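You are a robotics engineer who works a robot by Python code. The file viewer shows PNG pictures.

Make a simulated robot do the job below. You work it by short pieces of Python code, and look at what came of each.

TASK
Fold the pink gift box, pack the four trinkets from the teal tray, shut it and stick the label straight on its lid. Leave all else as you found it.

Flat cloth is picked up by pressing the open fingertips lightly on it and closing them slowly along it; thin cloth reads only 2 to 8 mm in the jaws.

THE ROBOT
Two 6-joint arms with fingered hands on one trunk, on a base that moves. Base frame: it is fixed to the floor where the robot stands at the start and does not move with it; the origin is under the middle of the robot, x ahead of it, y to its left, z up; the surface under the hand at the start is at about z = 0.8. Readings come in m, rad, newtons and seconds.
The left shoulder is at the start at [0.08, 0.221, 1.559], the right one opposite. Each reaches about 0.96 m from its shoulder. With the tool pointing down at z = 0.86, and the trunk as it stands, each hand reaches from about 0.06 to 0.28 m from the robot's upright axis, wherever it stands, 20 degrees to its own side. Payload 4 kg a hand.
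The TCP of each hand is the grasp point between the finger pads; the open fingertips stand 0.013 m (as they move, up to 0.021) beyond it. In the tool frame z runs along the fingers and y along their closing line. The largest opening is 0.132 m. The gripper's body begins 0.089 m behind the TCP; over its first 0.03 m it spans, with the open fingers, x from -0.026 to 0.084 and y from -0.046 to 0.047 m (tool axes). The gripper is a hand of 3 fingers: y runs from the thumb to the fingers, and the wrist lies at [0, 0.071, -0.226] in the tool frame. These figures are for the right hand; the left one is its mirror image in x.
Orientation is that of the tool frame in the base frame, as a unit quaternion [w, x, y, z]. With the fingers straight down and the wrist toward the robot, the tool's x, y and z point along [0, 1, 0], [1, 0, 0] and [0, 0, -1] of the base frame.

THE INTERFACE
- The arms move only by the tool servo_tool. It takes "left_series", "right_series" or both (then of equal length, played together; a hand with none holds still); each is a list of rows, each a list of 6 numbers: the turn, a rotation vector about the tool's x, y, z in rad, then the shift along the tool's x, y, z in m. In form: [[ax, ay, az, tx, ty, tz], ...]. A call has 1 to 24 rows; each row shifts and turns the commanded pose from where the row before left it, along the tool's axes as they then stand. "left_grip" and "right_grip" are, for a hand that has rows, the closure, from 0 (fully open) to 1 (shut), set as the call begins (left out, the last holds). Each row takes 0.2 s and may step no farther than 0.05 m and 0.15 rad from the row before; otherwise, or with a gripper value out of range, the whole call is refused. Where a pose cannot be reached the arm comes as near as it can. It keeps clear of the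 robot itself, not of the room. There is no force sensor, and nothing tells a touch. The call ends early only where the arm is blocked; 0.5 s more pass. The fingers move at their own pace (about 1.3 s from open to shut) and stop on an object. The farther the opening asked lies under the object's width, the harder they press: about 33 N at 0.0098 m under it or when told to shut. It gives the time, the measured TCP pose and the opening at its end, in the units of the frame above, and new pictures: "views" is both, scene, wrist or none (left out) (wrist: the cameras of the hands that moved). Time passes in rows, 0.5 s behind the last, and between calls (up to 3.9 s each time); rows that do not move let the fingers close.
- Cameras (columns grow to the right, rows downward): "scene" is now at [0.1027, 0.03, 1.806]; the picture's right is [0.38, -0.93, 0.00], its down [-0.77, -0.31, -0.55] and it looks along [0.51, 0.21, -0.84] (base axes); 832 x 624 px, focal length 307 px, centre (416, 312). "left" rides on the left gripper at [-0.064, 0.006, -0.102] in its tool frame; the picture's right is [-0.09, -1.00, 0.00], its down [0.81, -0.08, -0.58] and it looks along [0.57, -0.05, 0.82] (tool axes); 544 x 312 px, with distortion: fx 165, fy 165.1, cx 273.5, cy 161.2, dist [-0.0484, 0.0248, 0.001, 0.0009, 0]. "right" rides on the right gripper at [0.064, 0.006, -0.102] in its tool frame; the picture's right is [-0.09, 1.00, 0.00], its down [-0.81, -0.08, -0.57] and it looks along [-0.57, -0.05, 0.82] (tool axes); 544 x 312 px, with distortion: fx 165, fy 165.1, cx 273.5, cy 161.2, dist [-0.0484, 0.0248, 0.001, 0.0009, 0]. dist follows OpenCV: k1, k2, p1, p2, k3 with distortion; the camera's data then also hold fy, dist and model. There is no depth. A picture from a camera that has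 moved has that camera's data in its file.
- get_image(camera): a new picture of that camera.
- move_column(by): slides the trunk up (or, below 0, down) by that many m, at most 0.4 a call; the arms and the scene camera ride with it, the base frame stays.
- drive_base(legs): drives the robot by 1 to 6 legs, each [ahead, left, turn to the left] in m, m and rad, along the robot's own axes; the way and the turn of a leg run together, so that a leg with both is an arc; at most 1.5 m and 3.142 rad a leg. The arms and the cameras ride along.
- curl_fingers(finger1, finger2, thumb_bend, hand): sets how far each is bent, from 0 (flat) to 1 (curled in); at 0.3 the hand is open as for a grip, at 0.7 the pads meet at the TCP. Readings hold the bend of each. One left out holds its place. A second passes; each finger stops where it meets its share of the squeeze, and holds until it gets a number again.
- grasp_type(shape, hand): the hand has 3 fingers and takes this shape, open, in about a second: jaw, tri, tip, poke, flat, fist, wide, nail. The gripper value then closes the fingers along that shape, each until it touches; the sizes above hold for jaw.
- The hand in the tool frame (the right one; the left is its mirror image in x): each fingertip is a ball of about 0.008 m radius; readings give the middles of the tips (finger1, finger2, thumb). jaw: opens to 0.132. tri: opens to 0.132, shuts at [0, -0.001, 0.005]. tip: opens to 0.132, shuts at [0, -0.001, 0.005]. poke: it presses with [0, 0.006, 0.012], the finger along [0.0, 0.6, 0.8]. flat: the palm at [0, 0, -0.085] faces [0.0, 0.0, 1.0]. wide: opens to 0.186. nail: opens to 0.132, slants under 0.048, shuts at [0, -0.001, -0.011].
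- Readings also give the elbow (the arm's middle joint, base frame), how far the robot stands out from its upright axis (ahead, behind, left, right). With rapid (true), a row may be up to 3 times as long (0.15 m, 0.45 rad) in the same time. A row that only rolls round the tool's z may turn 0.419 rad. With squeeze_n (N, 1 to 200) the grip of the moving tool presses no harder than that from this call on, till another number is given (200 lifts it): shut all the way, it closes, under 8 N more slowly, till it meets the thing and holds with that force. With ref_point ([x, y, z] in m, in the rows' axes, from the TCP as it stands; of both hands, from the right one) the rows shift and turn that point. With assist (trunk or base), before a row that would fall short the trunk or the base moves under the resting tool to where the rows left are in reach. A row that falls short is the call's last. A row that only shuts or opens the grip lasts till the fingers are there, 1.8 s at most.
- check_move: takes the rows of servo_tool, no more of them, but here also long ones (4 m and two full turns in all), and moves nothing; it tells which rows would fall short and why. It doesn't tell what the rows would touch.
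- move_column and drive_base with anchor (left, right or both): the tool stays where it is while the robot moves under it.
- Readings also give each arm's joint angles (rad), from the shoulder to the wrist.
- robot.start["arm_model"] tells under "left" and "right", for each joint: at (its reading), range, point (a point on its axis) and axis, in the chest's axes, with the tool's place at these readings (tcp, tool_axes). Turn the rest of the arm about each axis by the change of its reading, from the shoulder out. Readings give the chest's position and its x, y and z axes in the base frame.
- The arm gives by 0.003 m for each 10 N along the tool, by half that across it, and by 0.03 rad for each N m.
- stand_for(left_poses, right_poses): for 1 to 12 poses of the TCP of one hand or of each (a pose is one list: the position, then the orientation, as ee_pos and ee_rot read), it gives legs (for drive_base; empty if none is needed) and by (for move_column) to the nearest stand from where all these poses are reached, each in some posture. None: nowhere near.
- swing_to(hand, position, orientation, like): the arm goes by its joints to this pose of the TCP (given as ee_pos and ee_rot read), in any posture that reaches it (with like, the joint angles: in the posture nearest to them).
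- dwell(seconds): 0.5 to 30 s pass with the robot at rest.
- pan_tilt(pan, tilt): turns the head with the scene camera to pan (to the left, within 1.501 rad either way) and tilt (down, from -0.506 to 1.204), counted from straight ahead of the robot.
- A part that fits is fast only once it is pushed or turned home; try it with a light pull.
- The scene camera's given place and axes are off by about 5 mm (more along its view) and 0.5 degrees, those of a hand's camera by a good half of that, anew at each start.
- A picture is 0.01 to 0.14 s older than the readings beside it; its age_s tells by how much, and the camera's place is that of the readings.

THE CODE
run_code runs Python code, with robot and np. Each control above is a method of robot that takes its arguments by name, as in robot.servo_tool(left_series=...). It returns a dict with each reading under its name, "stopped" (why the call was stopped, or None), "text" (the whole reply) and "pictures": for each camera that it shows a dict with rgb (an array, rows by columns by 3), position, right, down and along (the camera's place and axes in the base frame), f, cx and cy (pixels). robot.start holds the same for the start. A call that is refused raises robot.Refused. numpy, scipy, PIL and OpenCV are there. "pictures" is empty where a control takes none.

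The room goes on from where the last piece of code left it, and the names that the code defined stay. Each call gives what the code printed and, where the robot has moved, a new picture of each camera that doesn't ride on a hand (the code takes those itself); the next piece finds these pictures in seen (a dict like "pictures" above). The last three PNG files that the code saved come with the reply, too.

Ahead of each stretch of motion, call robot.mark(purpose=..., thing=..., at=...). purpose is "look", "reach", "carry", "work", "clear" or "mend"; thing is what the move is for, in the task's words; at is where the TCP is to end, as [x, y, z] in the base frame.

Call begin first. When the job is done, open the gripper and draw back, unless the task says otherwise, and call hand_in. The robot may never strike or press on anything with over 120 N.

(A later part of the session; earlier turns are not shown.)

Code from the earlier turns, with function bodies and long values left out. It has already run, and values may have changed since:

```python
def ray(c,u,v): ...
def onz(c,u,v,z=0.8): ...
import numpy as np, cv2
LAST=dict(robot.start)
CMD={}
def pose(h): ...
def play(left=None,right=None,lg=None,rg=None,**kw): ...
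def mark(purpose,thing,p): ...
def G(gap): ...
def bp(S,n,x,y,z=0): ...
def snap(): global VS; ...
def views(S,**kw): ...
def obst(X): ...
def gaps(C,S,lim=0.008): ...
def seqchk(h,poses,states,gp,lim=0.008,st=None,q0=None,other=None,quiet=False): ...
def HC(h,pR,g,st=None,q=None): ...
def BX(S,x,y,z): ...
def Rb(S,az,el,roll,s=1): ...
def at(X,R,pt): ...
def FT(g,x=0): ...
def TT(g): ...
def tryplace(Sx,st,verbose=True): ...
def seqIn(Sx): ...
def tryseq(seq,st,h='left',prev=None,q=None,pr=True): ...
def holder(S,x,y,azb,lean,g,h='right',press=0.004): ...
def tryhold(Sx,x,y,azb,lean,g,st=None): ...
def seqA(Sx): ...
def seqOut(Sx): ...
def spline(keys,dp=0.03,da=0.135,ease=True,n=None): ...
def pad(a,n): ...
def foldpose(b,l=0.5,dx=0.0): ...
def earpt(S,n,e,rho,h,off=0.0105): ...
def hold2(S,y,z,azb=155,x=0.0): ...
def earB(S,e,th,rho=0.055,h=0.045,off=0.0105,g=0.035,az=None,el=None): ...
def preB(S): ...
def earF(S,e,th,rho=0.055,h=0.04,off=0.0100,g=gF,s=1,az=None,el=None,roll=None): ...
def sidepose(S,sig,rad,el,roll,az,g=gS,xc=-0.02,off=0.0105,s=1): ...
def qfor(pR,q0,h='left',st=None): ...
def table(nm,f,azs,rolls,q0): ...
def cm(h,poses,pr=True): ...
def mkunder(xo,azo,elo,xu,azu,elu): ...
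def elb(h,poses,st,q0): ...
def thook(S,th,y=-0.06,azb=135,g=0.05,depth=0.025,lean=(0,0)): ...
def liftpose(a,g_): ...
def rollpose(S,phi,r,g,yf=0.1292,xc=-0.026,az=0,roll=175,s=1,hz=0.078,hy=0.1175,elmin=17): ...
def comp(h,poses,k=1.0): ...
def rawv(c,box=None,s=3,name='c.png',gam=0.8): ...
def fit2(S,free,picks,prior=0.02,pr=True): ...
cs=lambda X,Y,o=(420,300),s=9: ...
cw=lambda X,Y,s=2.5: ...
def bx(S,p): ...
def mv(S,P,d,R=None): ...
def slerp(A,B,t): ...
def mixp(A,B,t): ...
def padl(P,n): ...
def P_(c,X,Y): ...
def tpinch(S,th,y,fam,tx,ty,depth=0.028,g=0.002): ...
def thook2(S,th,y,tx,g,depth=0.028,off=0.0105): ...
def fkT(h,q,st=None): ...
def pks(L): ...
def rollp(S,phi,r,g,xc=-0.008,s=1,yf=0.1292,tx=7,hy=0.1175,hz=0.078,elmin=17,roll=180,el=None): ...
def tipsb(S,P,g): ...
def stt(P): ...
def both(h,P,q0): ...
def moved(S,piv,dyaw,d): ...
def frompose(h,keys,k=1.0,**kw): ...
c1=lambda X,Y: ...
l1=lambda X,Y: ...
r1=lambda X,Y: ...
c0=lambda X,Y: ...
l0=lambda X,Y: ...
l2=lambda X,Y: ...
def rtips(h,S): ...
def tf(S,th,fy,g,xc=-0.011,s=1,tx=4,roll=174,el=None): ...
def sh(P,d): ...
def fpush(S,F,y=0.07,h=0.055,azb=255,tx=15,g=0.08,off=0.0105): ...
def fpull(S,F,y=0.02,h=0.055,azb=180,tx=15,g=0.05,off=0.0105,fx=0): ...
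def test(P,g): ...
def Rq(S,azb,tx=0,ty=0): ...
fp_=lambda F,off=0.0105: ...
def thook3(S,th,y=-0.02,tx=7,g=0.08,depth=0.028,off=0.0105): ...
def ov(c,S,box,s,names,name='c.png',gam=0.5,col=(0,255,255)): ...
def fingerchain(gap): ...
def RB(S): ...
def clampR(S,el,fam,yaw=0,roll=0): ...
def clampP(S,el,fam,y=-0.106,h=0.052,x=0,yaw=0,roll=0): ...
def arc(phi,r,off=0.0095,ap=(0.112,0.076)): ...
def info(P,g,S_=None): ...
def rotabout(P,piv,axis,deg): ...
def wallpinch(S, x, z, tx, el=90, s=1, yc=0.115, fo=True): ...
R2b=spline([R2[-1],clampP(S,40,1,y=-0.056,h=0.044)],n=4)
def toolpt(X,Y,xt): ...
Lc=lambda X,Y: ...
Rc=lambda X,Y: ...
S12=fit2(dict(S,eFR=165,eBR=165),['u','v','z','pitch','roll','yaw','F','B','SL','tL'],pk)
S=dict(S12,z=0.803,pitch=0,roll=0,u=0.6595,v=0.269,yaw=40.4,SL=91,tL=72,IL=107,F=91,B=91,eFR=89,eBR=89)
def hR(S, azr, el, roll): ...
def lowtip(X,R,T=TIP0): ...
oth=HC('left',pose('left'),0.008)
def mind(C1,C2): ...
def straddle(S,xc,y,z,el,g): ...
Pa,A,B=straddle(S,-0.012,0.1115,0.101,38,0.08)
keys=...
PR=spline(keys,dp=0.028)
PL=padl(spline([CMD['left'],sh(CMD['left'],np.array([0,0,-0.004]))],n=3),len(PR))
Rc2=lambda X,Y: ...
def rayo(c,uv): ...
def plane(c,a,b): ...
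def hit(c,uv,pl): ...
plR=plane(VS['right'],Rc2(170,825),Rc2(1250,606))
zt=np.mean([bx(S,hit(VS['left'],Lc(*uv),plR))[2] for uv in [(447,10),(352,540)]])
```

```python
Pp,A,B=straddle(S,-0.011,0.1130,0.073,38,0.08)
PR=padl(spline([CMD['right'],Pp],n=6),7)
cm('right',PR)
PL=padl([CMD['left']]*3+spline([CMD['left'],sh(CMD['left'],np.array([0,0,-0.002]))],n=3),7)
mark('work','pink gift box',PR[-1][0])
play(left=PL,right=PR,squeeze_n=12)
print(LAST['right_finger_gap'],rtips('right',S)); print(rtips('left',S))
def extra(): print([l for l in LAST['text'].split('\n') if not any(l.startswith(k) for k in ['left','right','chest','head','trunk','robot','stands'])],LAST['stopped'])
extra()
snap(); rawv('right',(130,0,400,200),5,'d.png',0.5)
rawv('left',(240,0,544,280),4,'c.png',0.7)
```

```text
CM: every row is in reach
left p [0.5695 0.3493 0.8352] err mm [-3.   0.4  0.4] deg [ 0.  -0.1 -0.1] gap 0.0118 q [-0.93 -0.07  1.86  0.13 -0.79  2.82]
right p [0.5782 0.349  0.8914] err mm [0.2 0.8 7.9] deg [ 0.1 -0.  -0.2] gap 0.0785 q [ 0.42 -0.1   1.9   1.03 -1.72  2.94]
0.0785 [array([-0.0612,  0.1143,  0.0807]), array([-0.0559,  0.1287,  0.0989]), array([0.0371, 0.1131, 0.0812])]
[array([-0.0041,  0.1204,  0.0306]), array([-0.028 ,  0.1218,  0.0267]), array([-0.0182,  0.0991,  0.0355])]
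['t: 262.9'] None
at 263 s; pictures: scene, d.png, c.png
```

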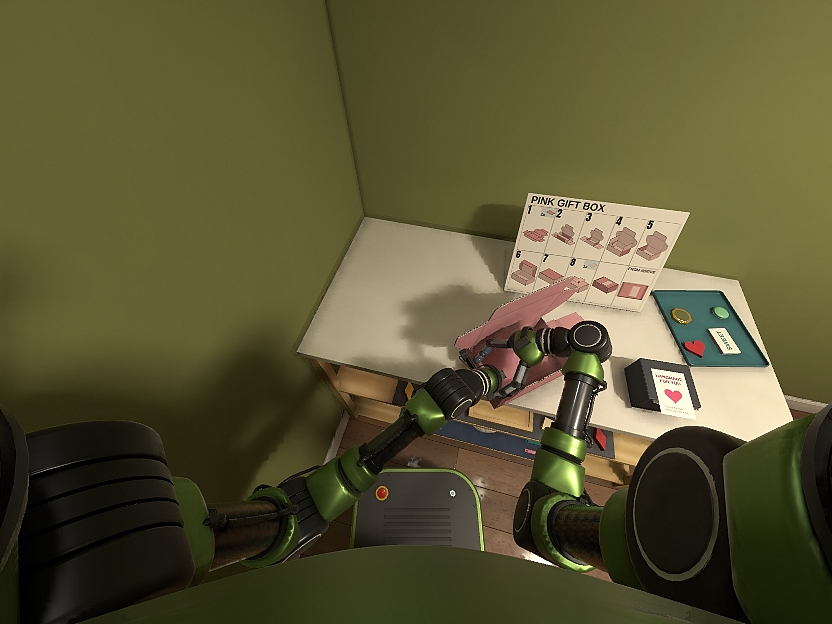

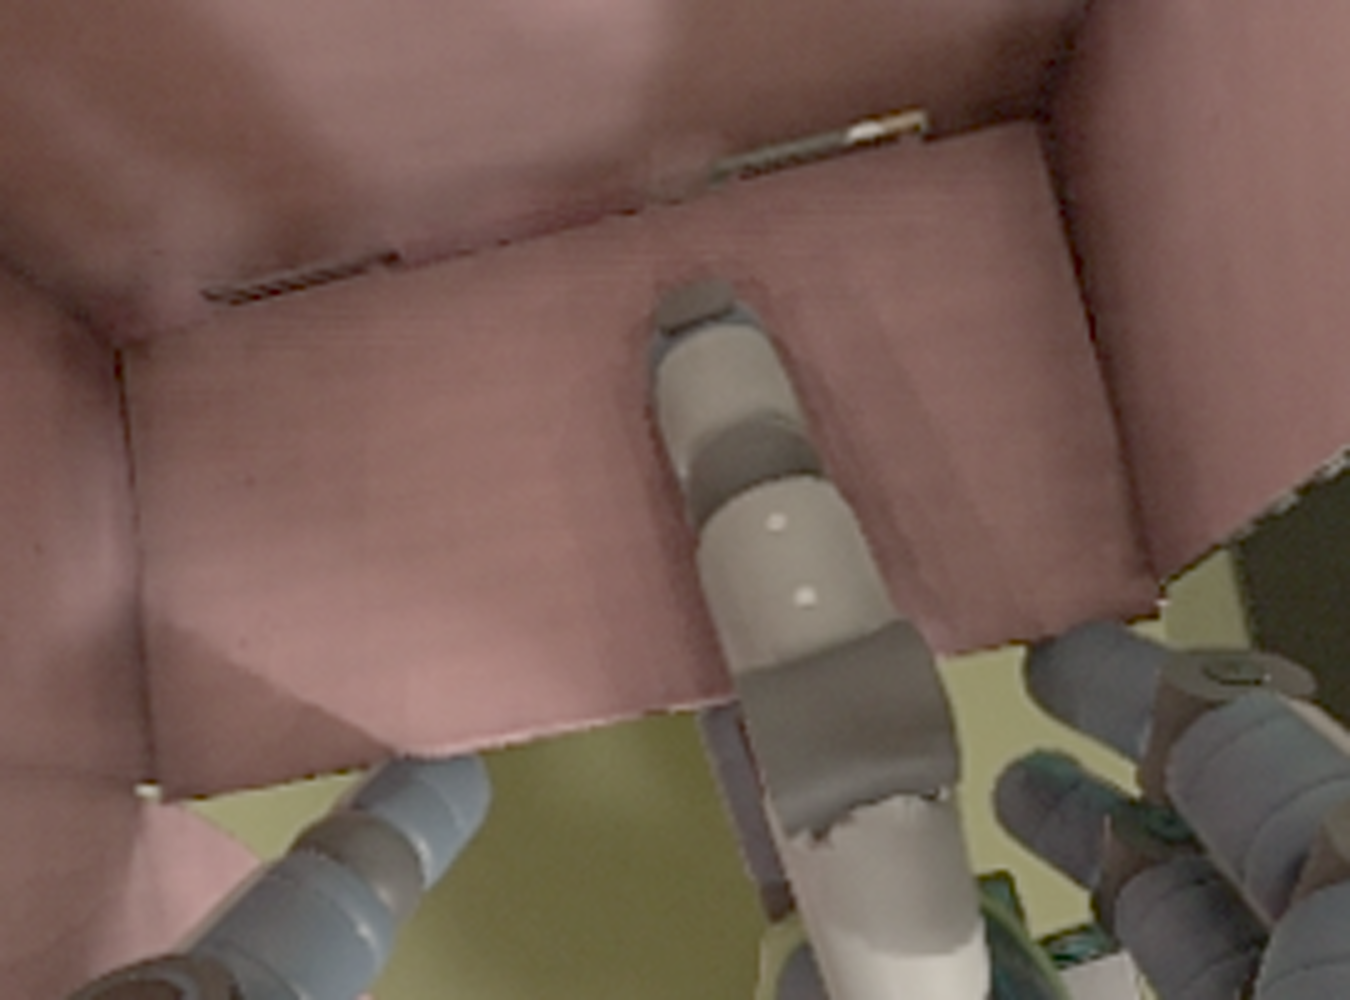

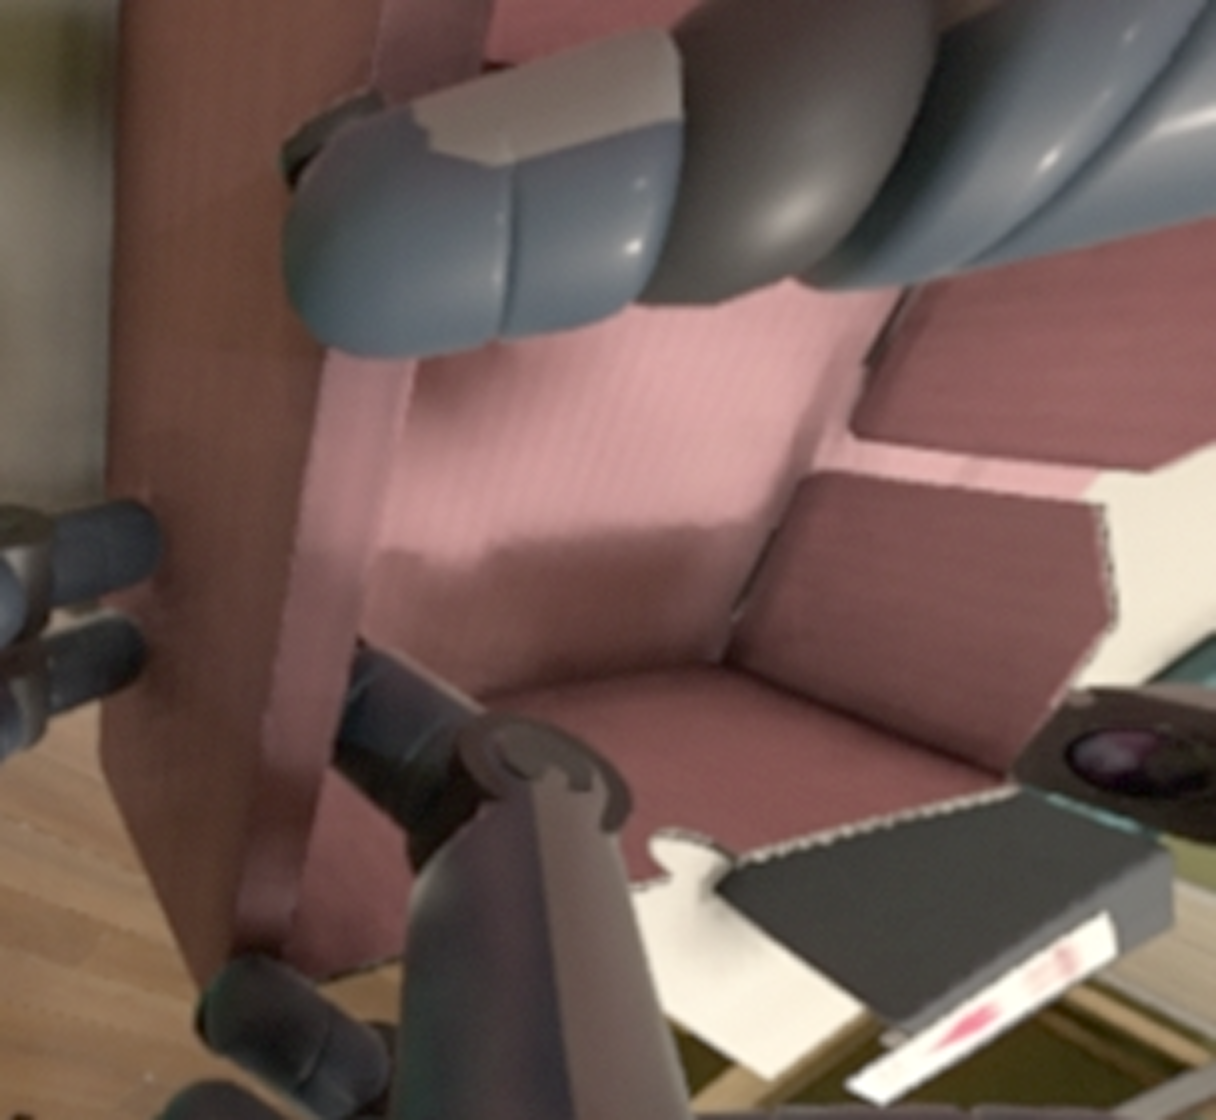

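```python
c=VS['right']; pn,Rn=pose('right')
print(c.keys())
def camat(c,Pn,Po):
    Rr=Po[1]@Pn[1].T; d=dict(c)
    d['position']=Po[0]+Rr@(np.array(c['position'])-Pn[0])
    for k in ('right','down','along'): d[k]=Rr@np.array(c[k])
    return d
co=camat(c,(pn,Rn),(np.array([0.6968,0.2276,0.8469]),R2b[-1][1]))
def onbase(c,uv,S_):
    o,d=rayo(c,uv); p0=bp(S_,'base',0,0); n=np.cross(bp(S_,'base',0.05,0)-p0,bp(S_,'base',0,0.05)-p0); n/=np.linalg.norm(n)
    X=o+d*(n@(p0-o))/(n@d); ex=(bp(S_,'base',0.05,0)-p0)/0.05; ey=(bp(S_,'base',0,0.05)-p0)/0.05
    return np.array([(X-p0)@ex,(X-p0)@ey])
for nm,uv in [('crease',(430,107)),('crease',(1000,38)),('out',(265,160)),('out',(478,137)),('in',(292,182)),('in',(492,160)),('out',(850,97)),('out',(1120,65)),('in',(843,126)),('in',(1095,100))]:
    print(nm,onbase(co,Rc(*uv),S12))
Rc3=lambda X,Y:(130+X/5,Y/5)
for nm,uv in [('slot near',(203,291)),('slot near',(395,252)),('black',(240,303)),('black',(362,272)),('IL edge',(122,347)),('IL edge',(405,268)),('IL edge',(635,212)),('slot near',(720,160)),('slot near',(922,110)),('black',(745,178)),('black',(890,142)),('IL edge',(930,140)),('IL edge',(1035,118))]:
    print(nm,onbase(c,Rc3(*uv),S))
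print(bx(S,np.array(c['position'])))
rawv('right',(160,35,230,80),18,'d.png',0.45); rawv('right',(260,10,330,55),18,'c.png',0.45)
```

```text
dict_keys(['position', 'right', 'down', 'along', 'f', 'cx', 'cy', 'fy', 'dist', 'model', 'age_s', 'rgb'])
crease [ 0.0279 -0.1217]
crease [-0.041  -0.1217]
out [ 0.0565 -0.1165]
out [ 0.0246 -0.1163]
in [ 0.0569 -0.1121]
in [ 0.0249 -0.1119]
out [-0.0255 -0.116 ]
out [-0.0574 -0.116 ]
in [-0.0255 -0.1113]
in [-0.058  -0.1112]
slot near [0.057  0.1033]
slot near [0.0263 0.1065]
black [0.0539 0.1075]
black [0.033  0.1084]
IL edge [0.0773 0.1093]
IL edge [0.0265 0.11  ]
IL edge [-0.0111  0.1119]
slot near [-0.0253  0.1067]
slot near [-0.055   0.1078]
black [-0.0286  0.1112]
black [-0.0507  0.1119]
IL edge [-0.0568  0.1135]
IL edge [-0.0726  0.1147]
[-0.0229 -0.0072  0.1008]
at 263 s; pictures: d.png, c.png
```

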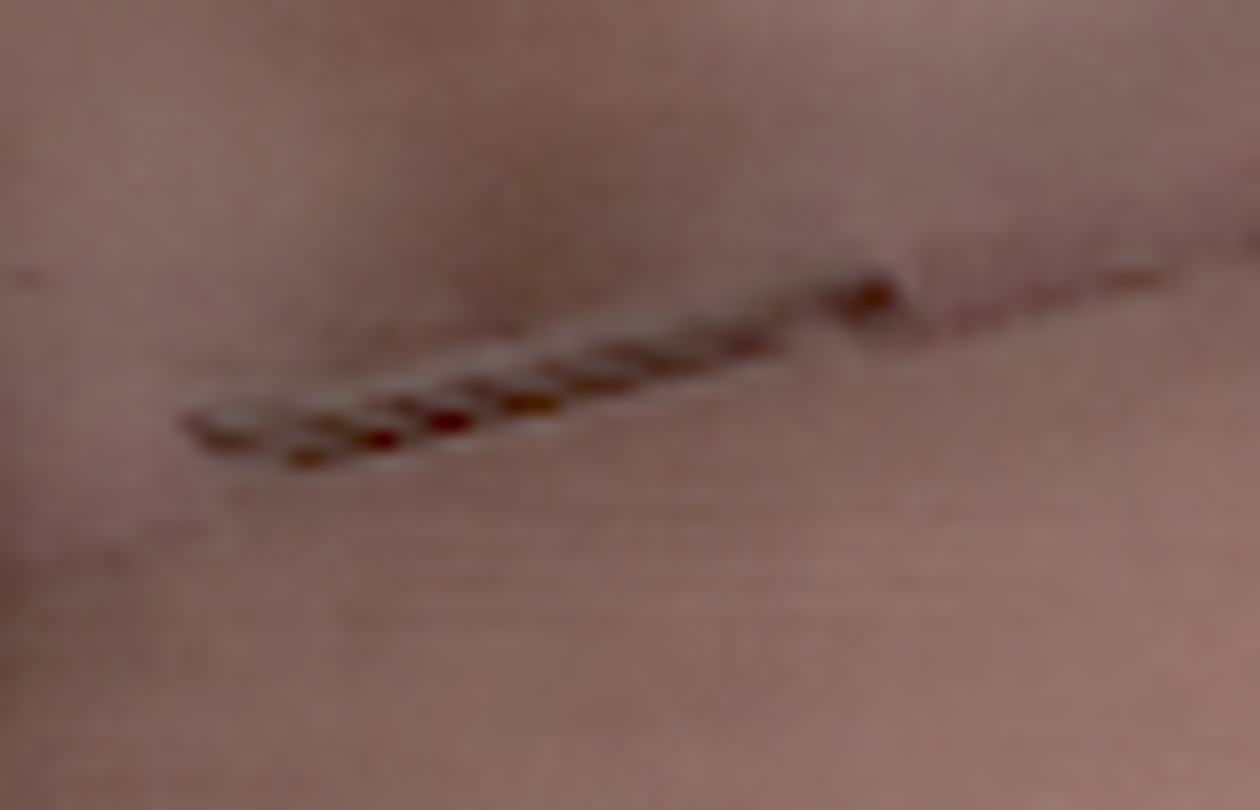

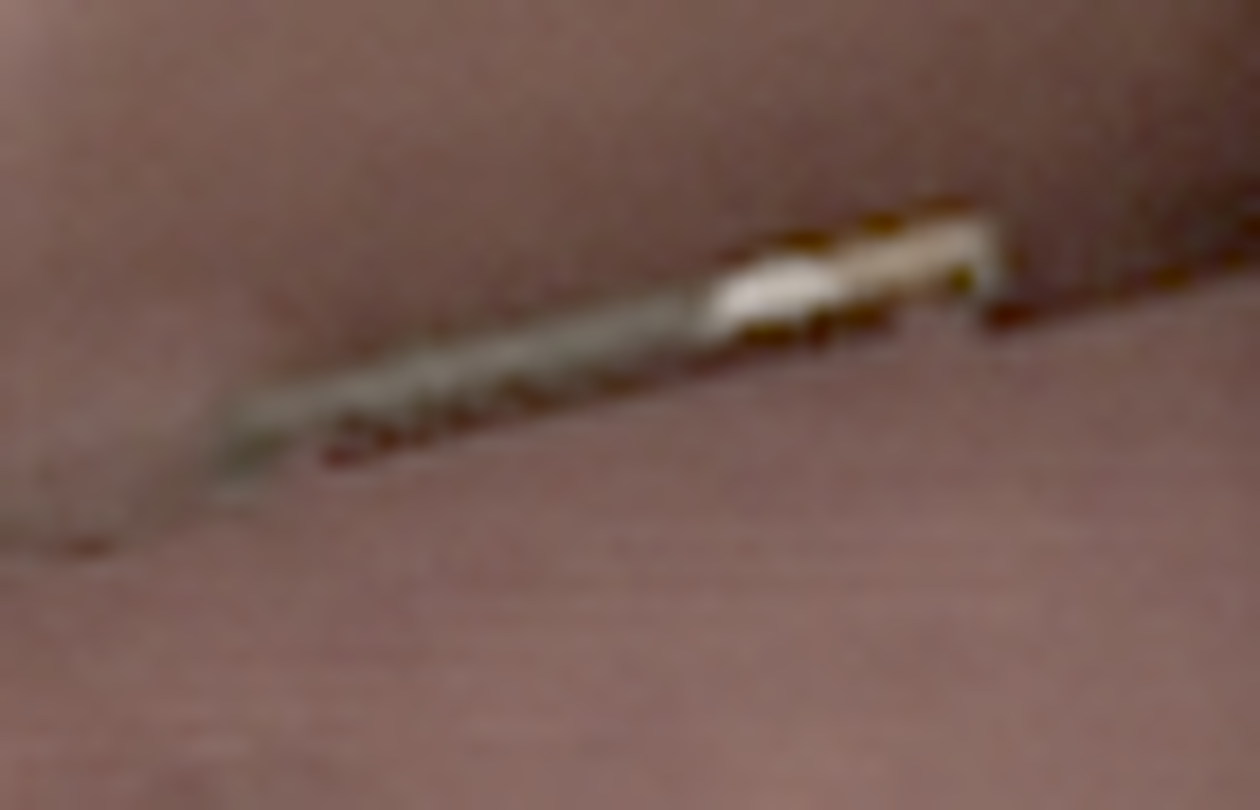

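```python
plR=plane(VS['right'],Rc3(190,800),Rc3(1150,617))
I=[bx(S,hit(VS['left'],Lc(*uv),plR)) for uv in [(495,10),(412,380),(368,590),(292,930)]]
for p in I: print('inner',p)
for uv in [(383,10),(324,380),(288,590),(238,930)]: print('outer',bx(S,onz(VS['left'],*Lc(*uv),0.803+np.mean([p[2] for p in I])-0.001)))
print(rtips('right',S))
```

```text
inner [0.0548 0.1016 0.079 ]
inner [0.0275 0.1026 0.0791]
inner [0.0053 0.1032 0.0792]
inner [-0.0503  0.1048  0.0794]
outer [0.0541 0.1112 0.0782]
outer [0.0275 0.1119 0.0782]
outer [0.006  0.1129 0.0782]
outer [-0.0485  0.1134  0.0782]
[array([-0.0612,  0.1143,  0.0807]), array([-0.0559,  0.1287,  0.0989]), array([0.0371, 0.1131, 0.0812])]
at 263 s; pictures: none, as the robot has not moved
```

```python
def strad2(xc,y,z,yaw):
    P,A,B=straddle(S,xc,y,z,38,0.08)
    return rotabout(P,BX(S,xc,y,z),np.array([0,0,1.]),yaw)
keys=[CMD['right'],strad2(-0.011,0.111,0.090,-0.5),strad2(-0.011,0.1045,0.094,-1.7),strad2(-0.011,0.1035,0.088,-1.7)]
PR=spline(keys,n=5)
PL=spline([CMD['left'],rotabout(CMD['left'],BX(S,-0.017,0.111,0.031),RB(S)[:,0],5)],n=5)
seqchk('right',PR,[S]*len(PR),[0.08]*len(PR),lim=0.0,other=HC('left',PL[-1],0.008),quiet=False)
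PR2=padl(spline([PR[-1],strad2(-0.011,0.1035,0.075,-1.7)],n=4),5)
cm('right',PR+PR2)
play(left=padl(PL,10),right=PR+PR2)
print(LAST['right_finger_gap'],rtips('right',S)); print(rtips('left',S)); extra()
snap(); rawv('right',(130,0,400,200),5,'d.png',0.5)
rawv('left',(240,0,544,280),4,'c.png',0.7)
```

```text
right 5 rows; ikerr 0.0001 margin [1.43 1.06 0.65 1.84 0.28 0.03] max step 0.02 other (np.float64(0.006), 'f21', 'palm', 2) q end [ 0.43 -0.08  1.9   1.02 -1.72  2.96]
    ('f12', 'eFL') rows 0-0 min -2.6 mm at 0
    ('f12', 'SL') rows 0-0 min -3.3 mm at 0
    ('f12', 'tL') rows 0-1 min -8.0 mm at 0
    ('f12', 'IL') rows 0-0 min -5.4 mm at 0
    ('th2', 'eBL') rows 0-0 min -0.7 mm at 0
    ('th2', 'SL') rows 0-0 min -3.3 mm at 0
    ('th2', 'tL') rows 0-1 min -8.0 mm at 0
    ('th2', 'IL') rows 0-0 min -5.4 mm at 0
   CM: every row is in reach
left p [0.5704 0.3487 0.8368] err mm [-2.1 -0.1  1.5] deg [ 0.2 -0.4  0.1] gap 0.0104 q [-0.95 -0.02  1.84  0.09 -0.9   2.85]
right p [0.5847 0.3417 0.8956] err mm [ 0.6  0.7 10.1] deg [ 0.8 -0.4  0.2] gap 0.079 q [ 0.45 -0.09  1.9   1.04 -1.72  2.94]
0.079 [array([-0.059 ,  0.1052,  0.0846]), array([-0.0555,  0.1198,  0.1026]), array([0.0374, 0.1023, 0.086 ])]
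[array([-0.0038,  0.1195,  0.0323]), array([-0.0267,  0.1206,  0.0279]), array([-0.0178,  0.0979,  0.0353])]
['t: 265.1'] None
at 265 s; pictures: scene, d.png, c.png
```

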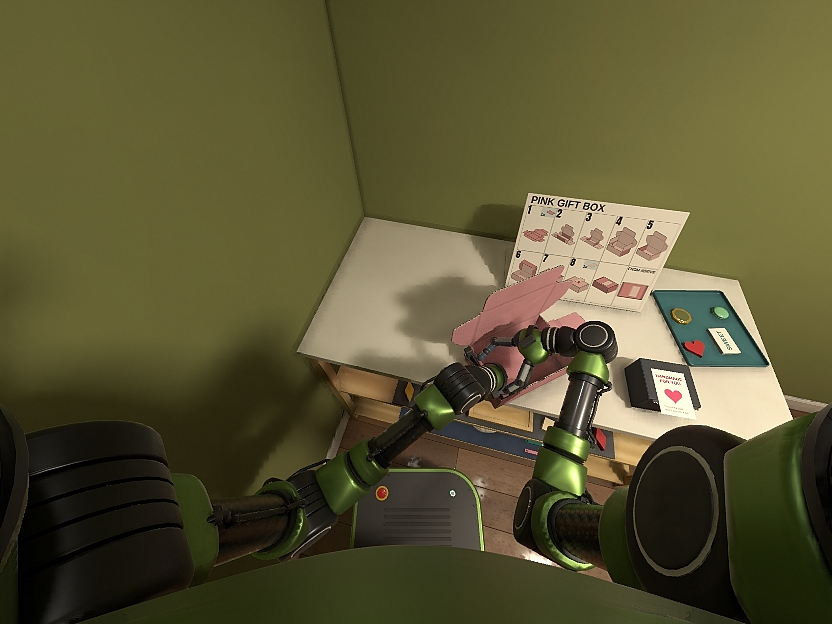

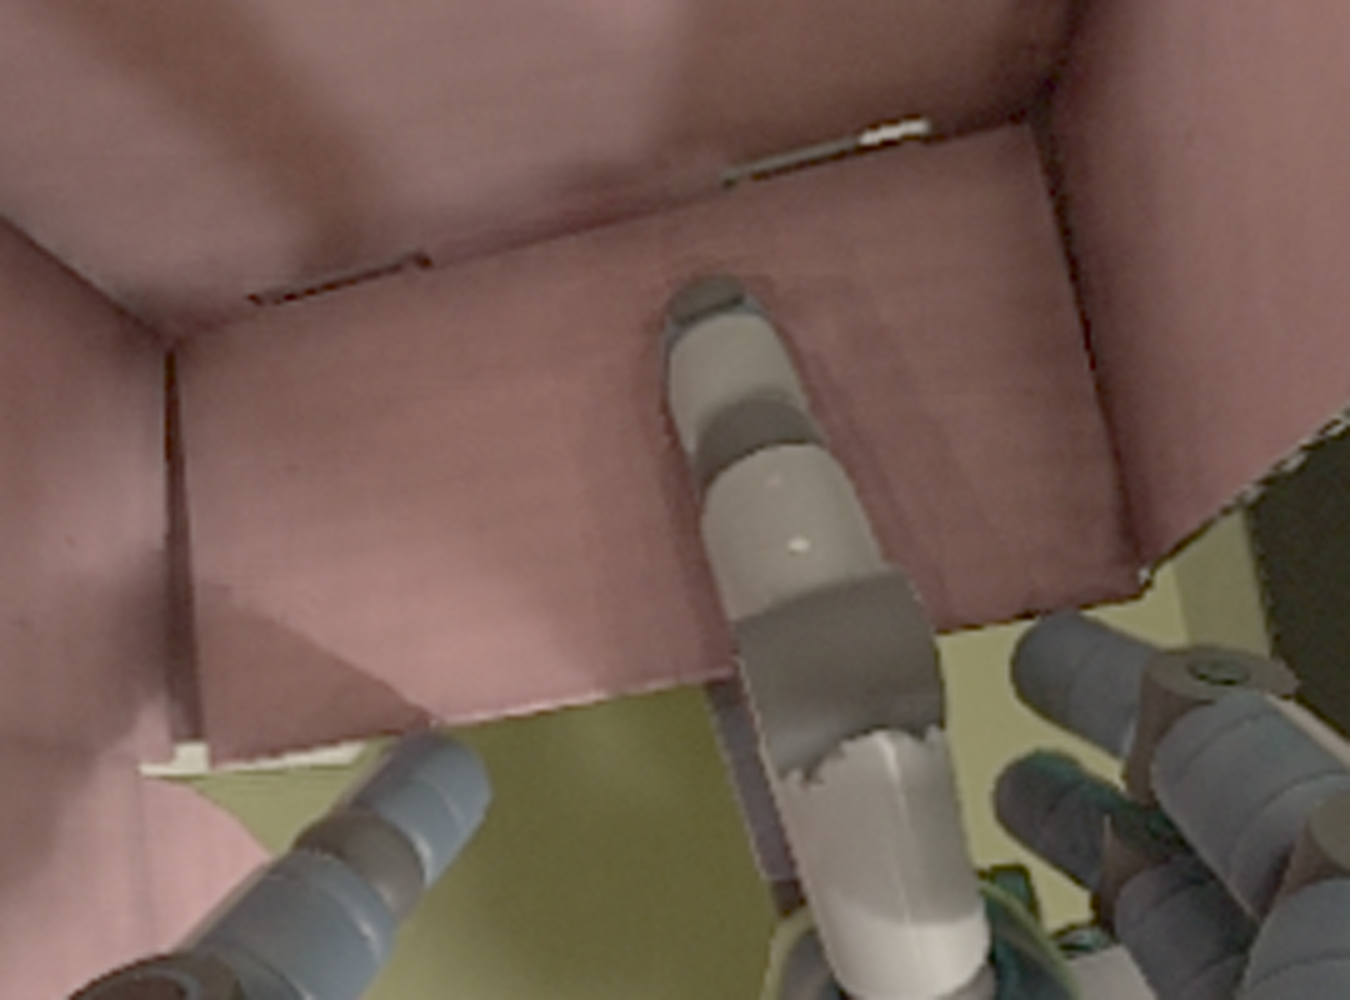

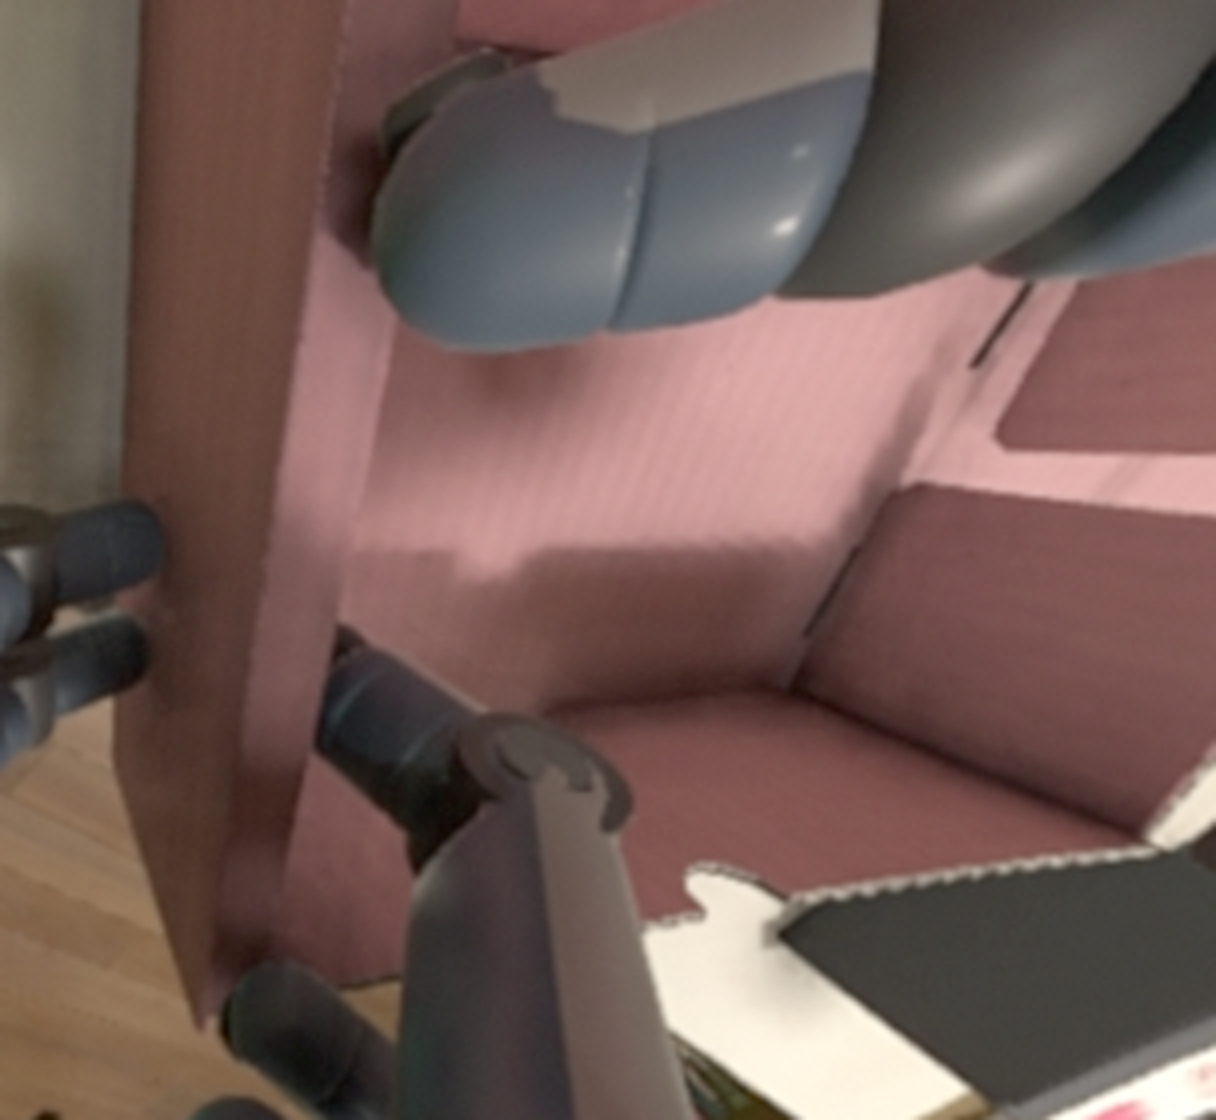

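```python
rawv('right',(165,35,235,80),18,'d.png',0.45); rawv('right',(260,10,330,55),18,'c.png',0.45)
views(dict(S,B=87,lid=3))
```

```text
at 265 s; pictures: c.png, a.png, b.png
```

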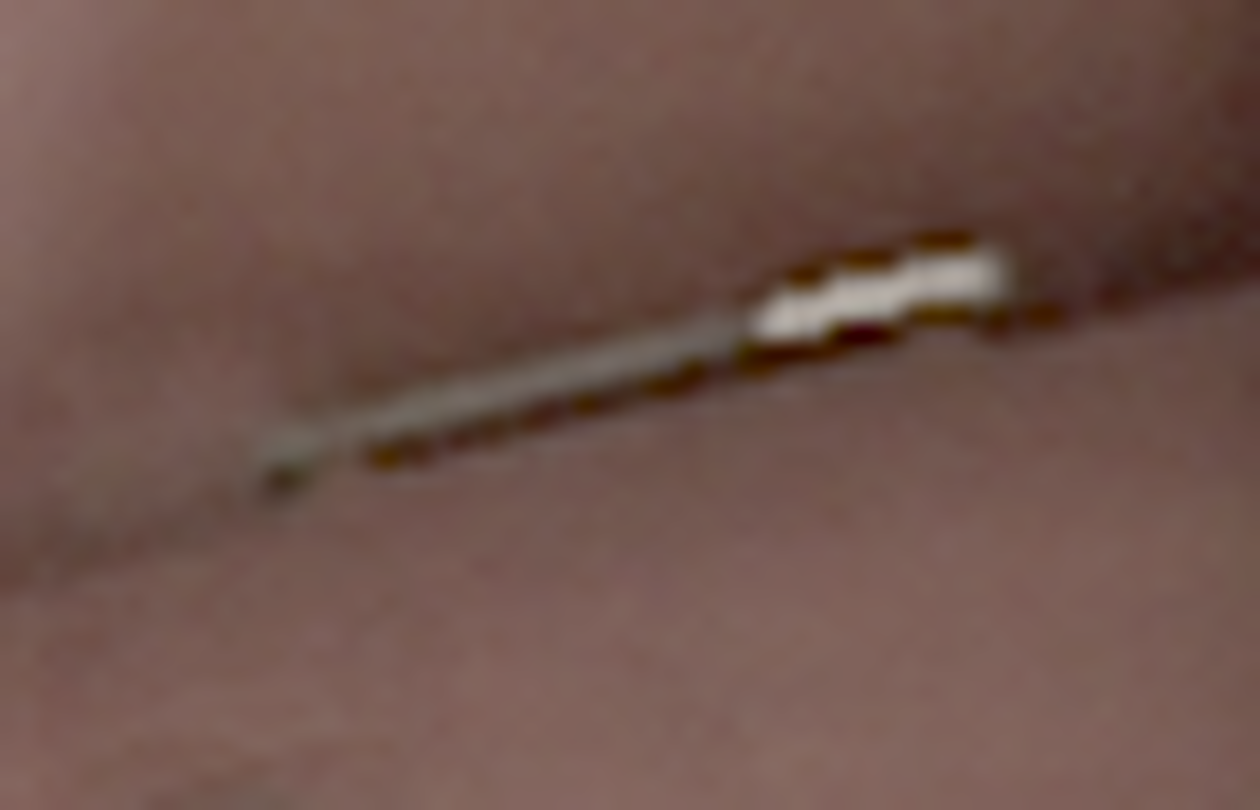

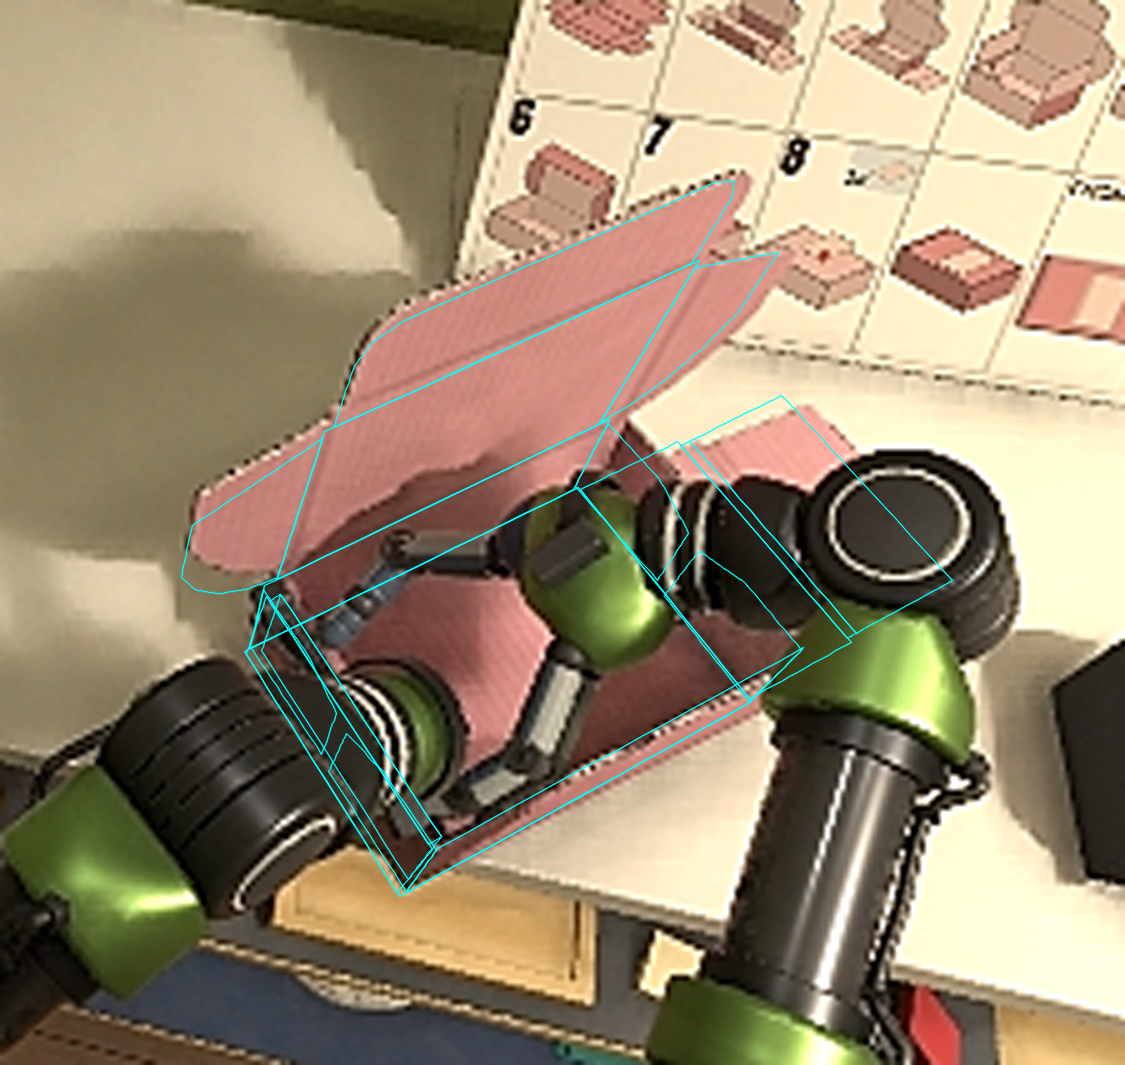

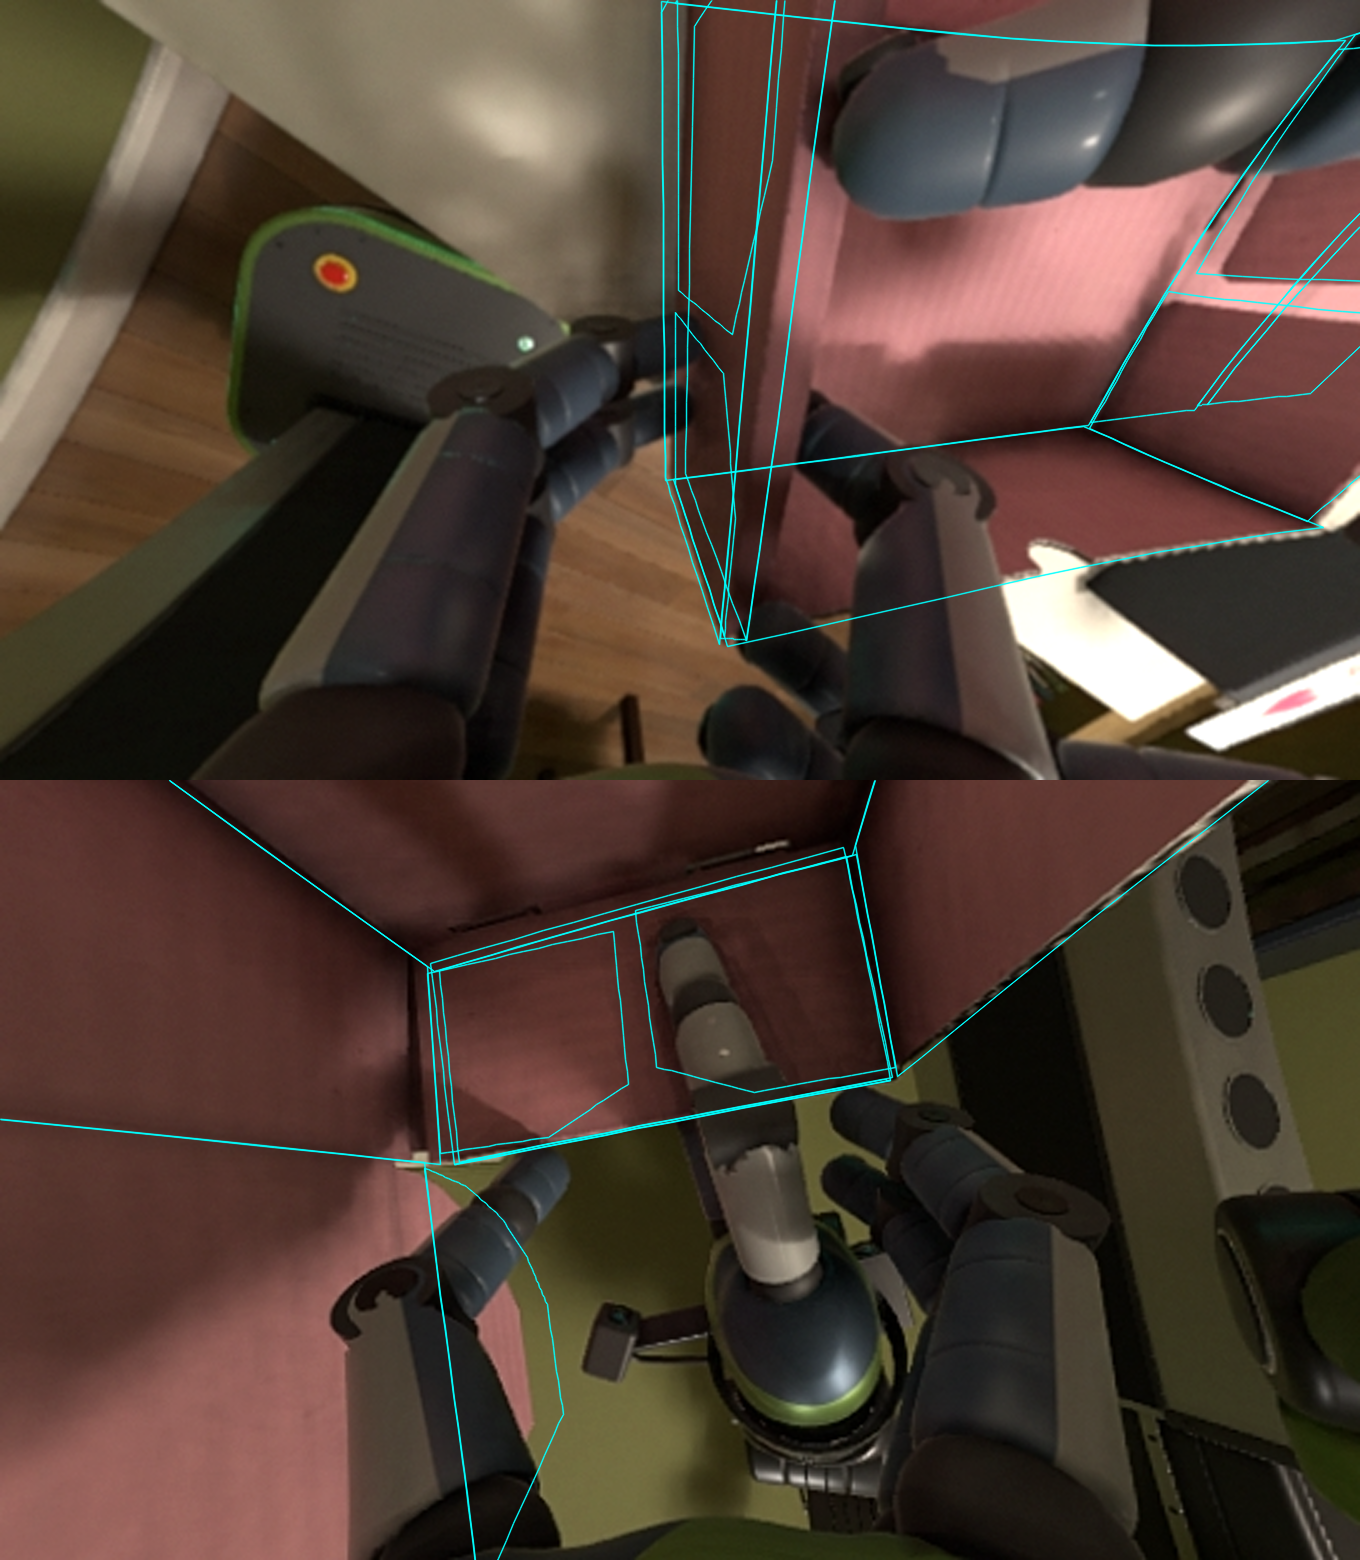

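```python
PR=padl(spline([CMD['right'],strad2(-0.011,0.102,0.096,-1.7)],n=3),4)
PL=padl(spline([CMD['left'],mv(S,CMD['left'],np.array([0,-0.006,0.003]))],n=3),4)
mark('clear','pink gift box',PR[-1][0])
play(left=PL,right=PR,lg=G(0.022))
print(LAST['right_finger_gap'],rtips('right',S)); print(rtips('left',S)); extra()
snap(); rawv('right',(130,0,400,200),5,'d.png',0.5)
rawv('left',(240,0,544,280),4,'c.png',0.7)
```

```text
left p [0.5752 0.3445 0.8395] err mm [-1.2  0.2  1.2] deg [ 0.2 -0.2  0.1] gap 0.0236 q [-0.95 -0.01  1.83  0.09 -0.91  2.85]
right p [0.586  0.3412 0.9083] err mm [0.9 1.4 1.8] deg [ 0.  -0.2  0. ] gap 0.0815 q [ 0.44 -0.08  1.94  1.03 -1.74  2.98]
0.0815 [array([-0.0582,  0.1051,  0.0971]), array([-0.0547,  0.1188,  0.1157]), array([0.0403, 0.1018, 0.0972])]
[array([-0.0022,  0.119 ,  0.0329]), array([-0.0259,  0.1205,  0.0293]), array([-0.0165,  0.0856,  0.0384])]
['t: 266.5'] None
at 267 s; pictures: scene, d.png, c.png
```

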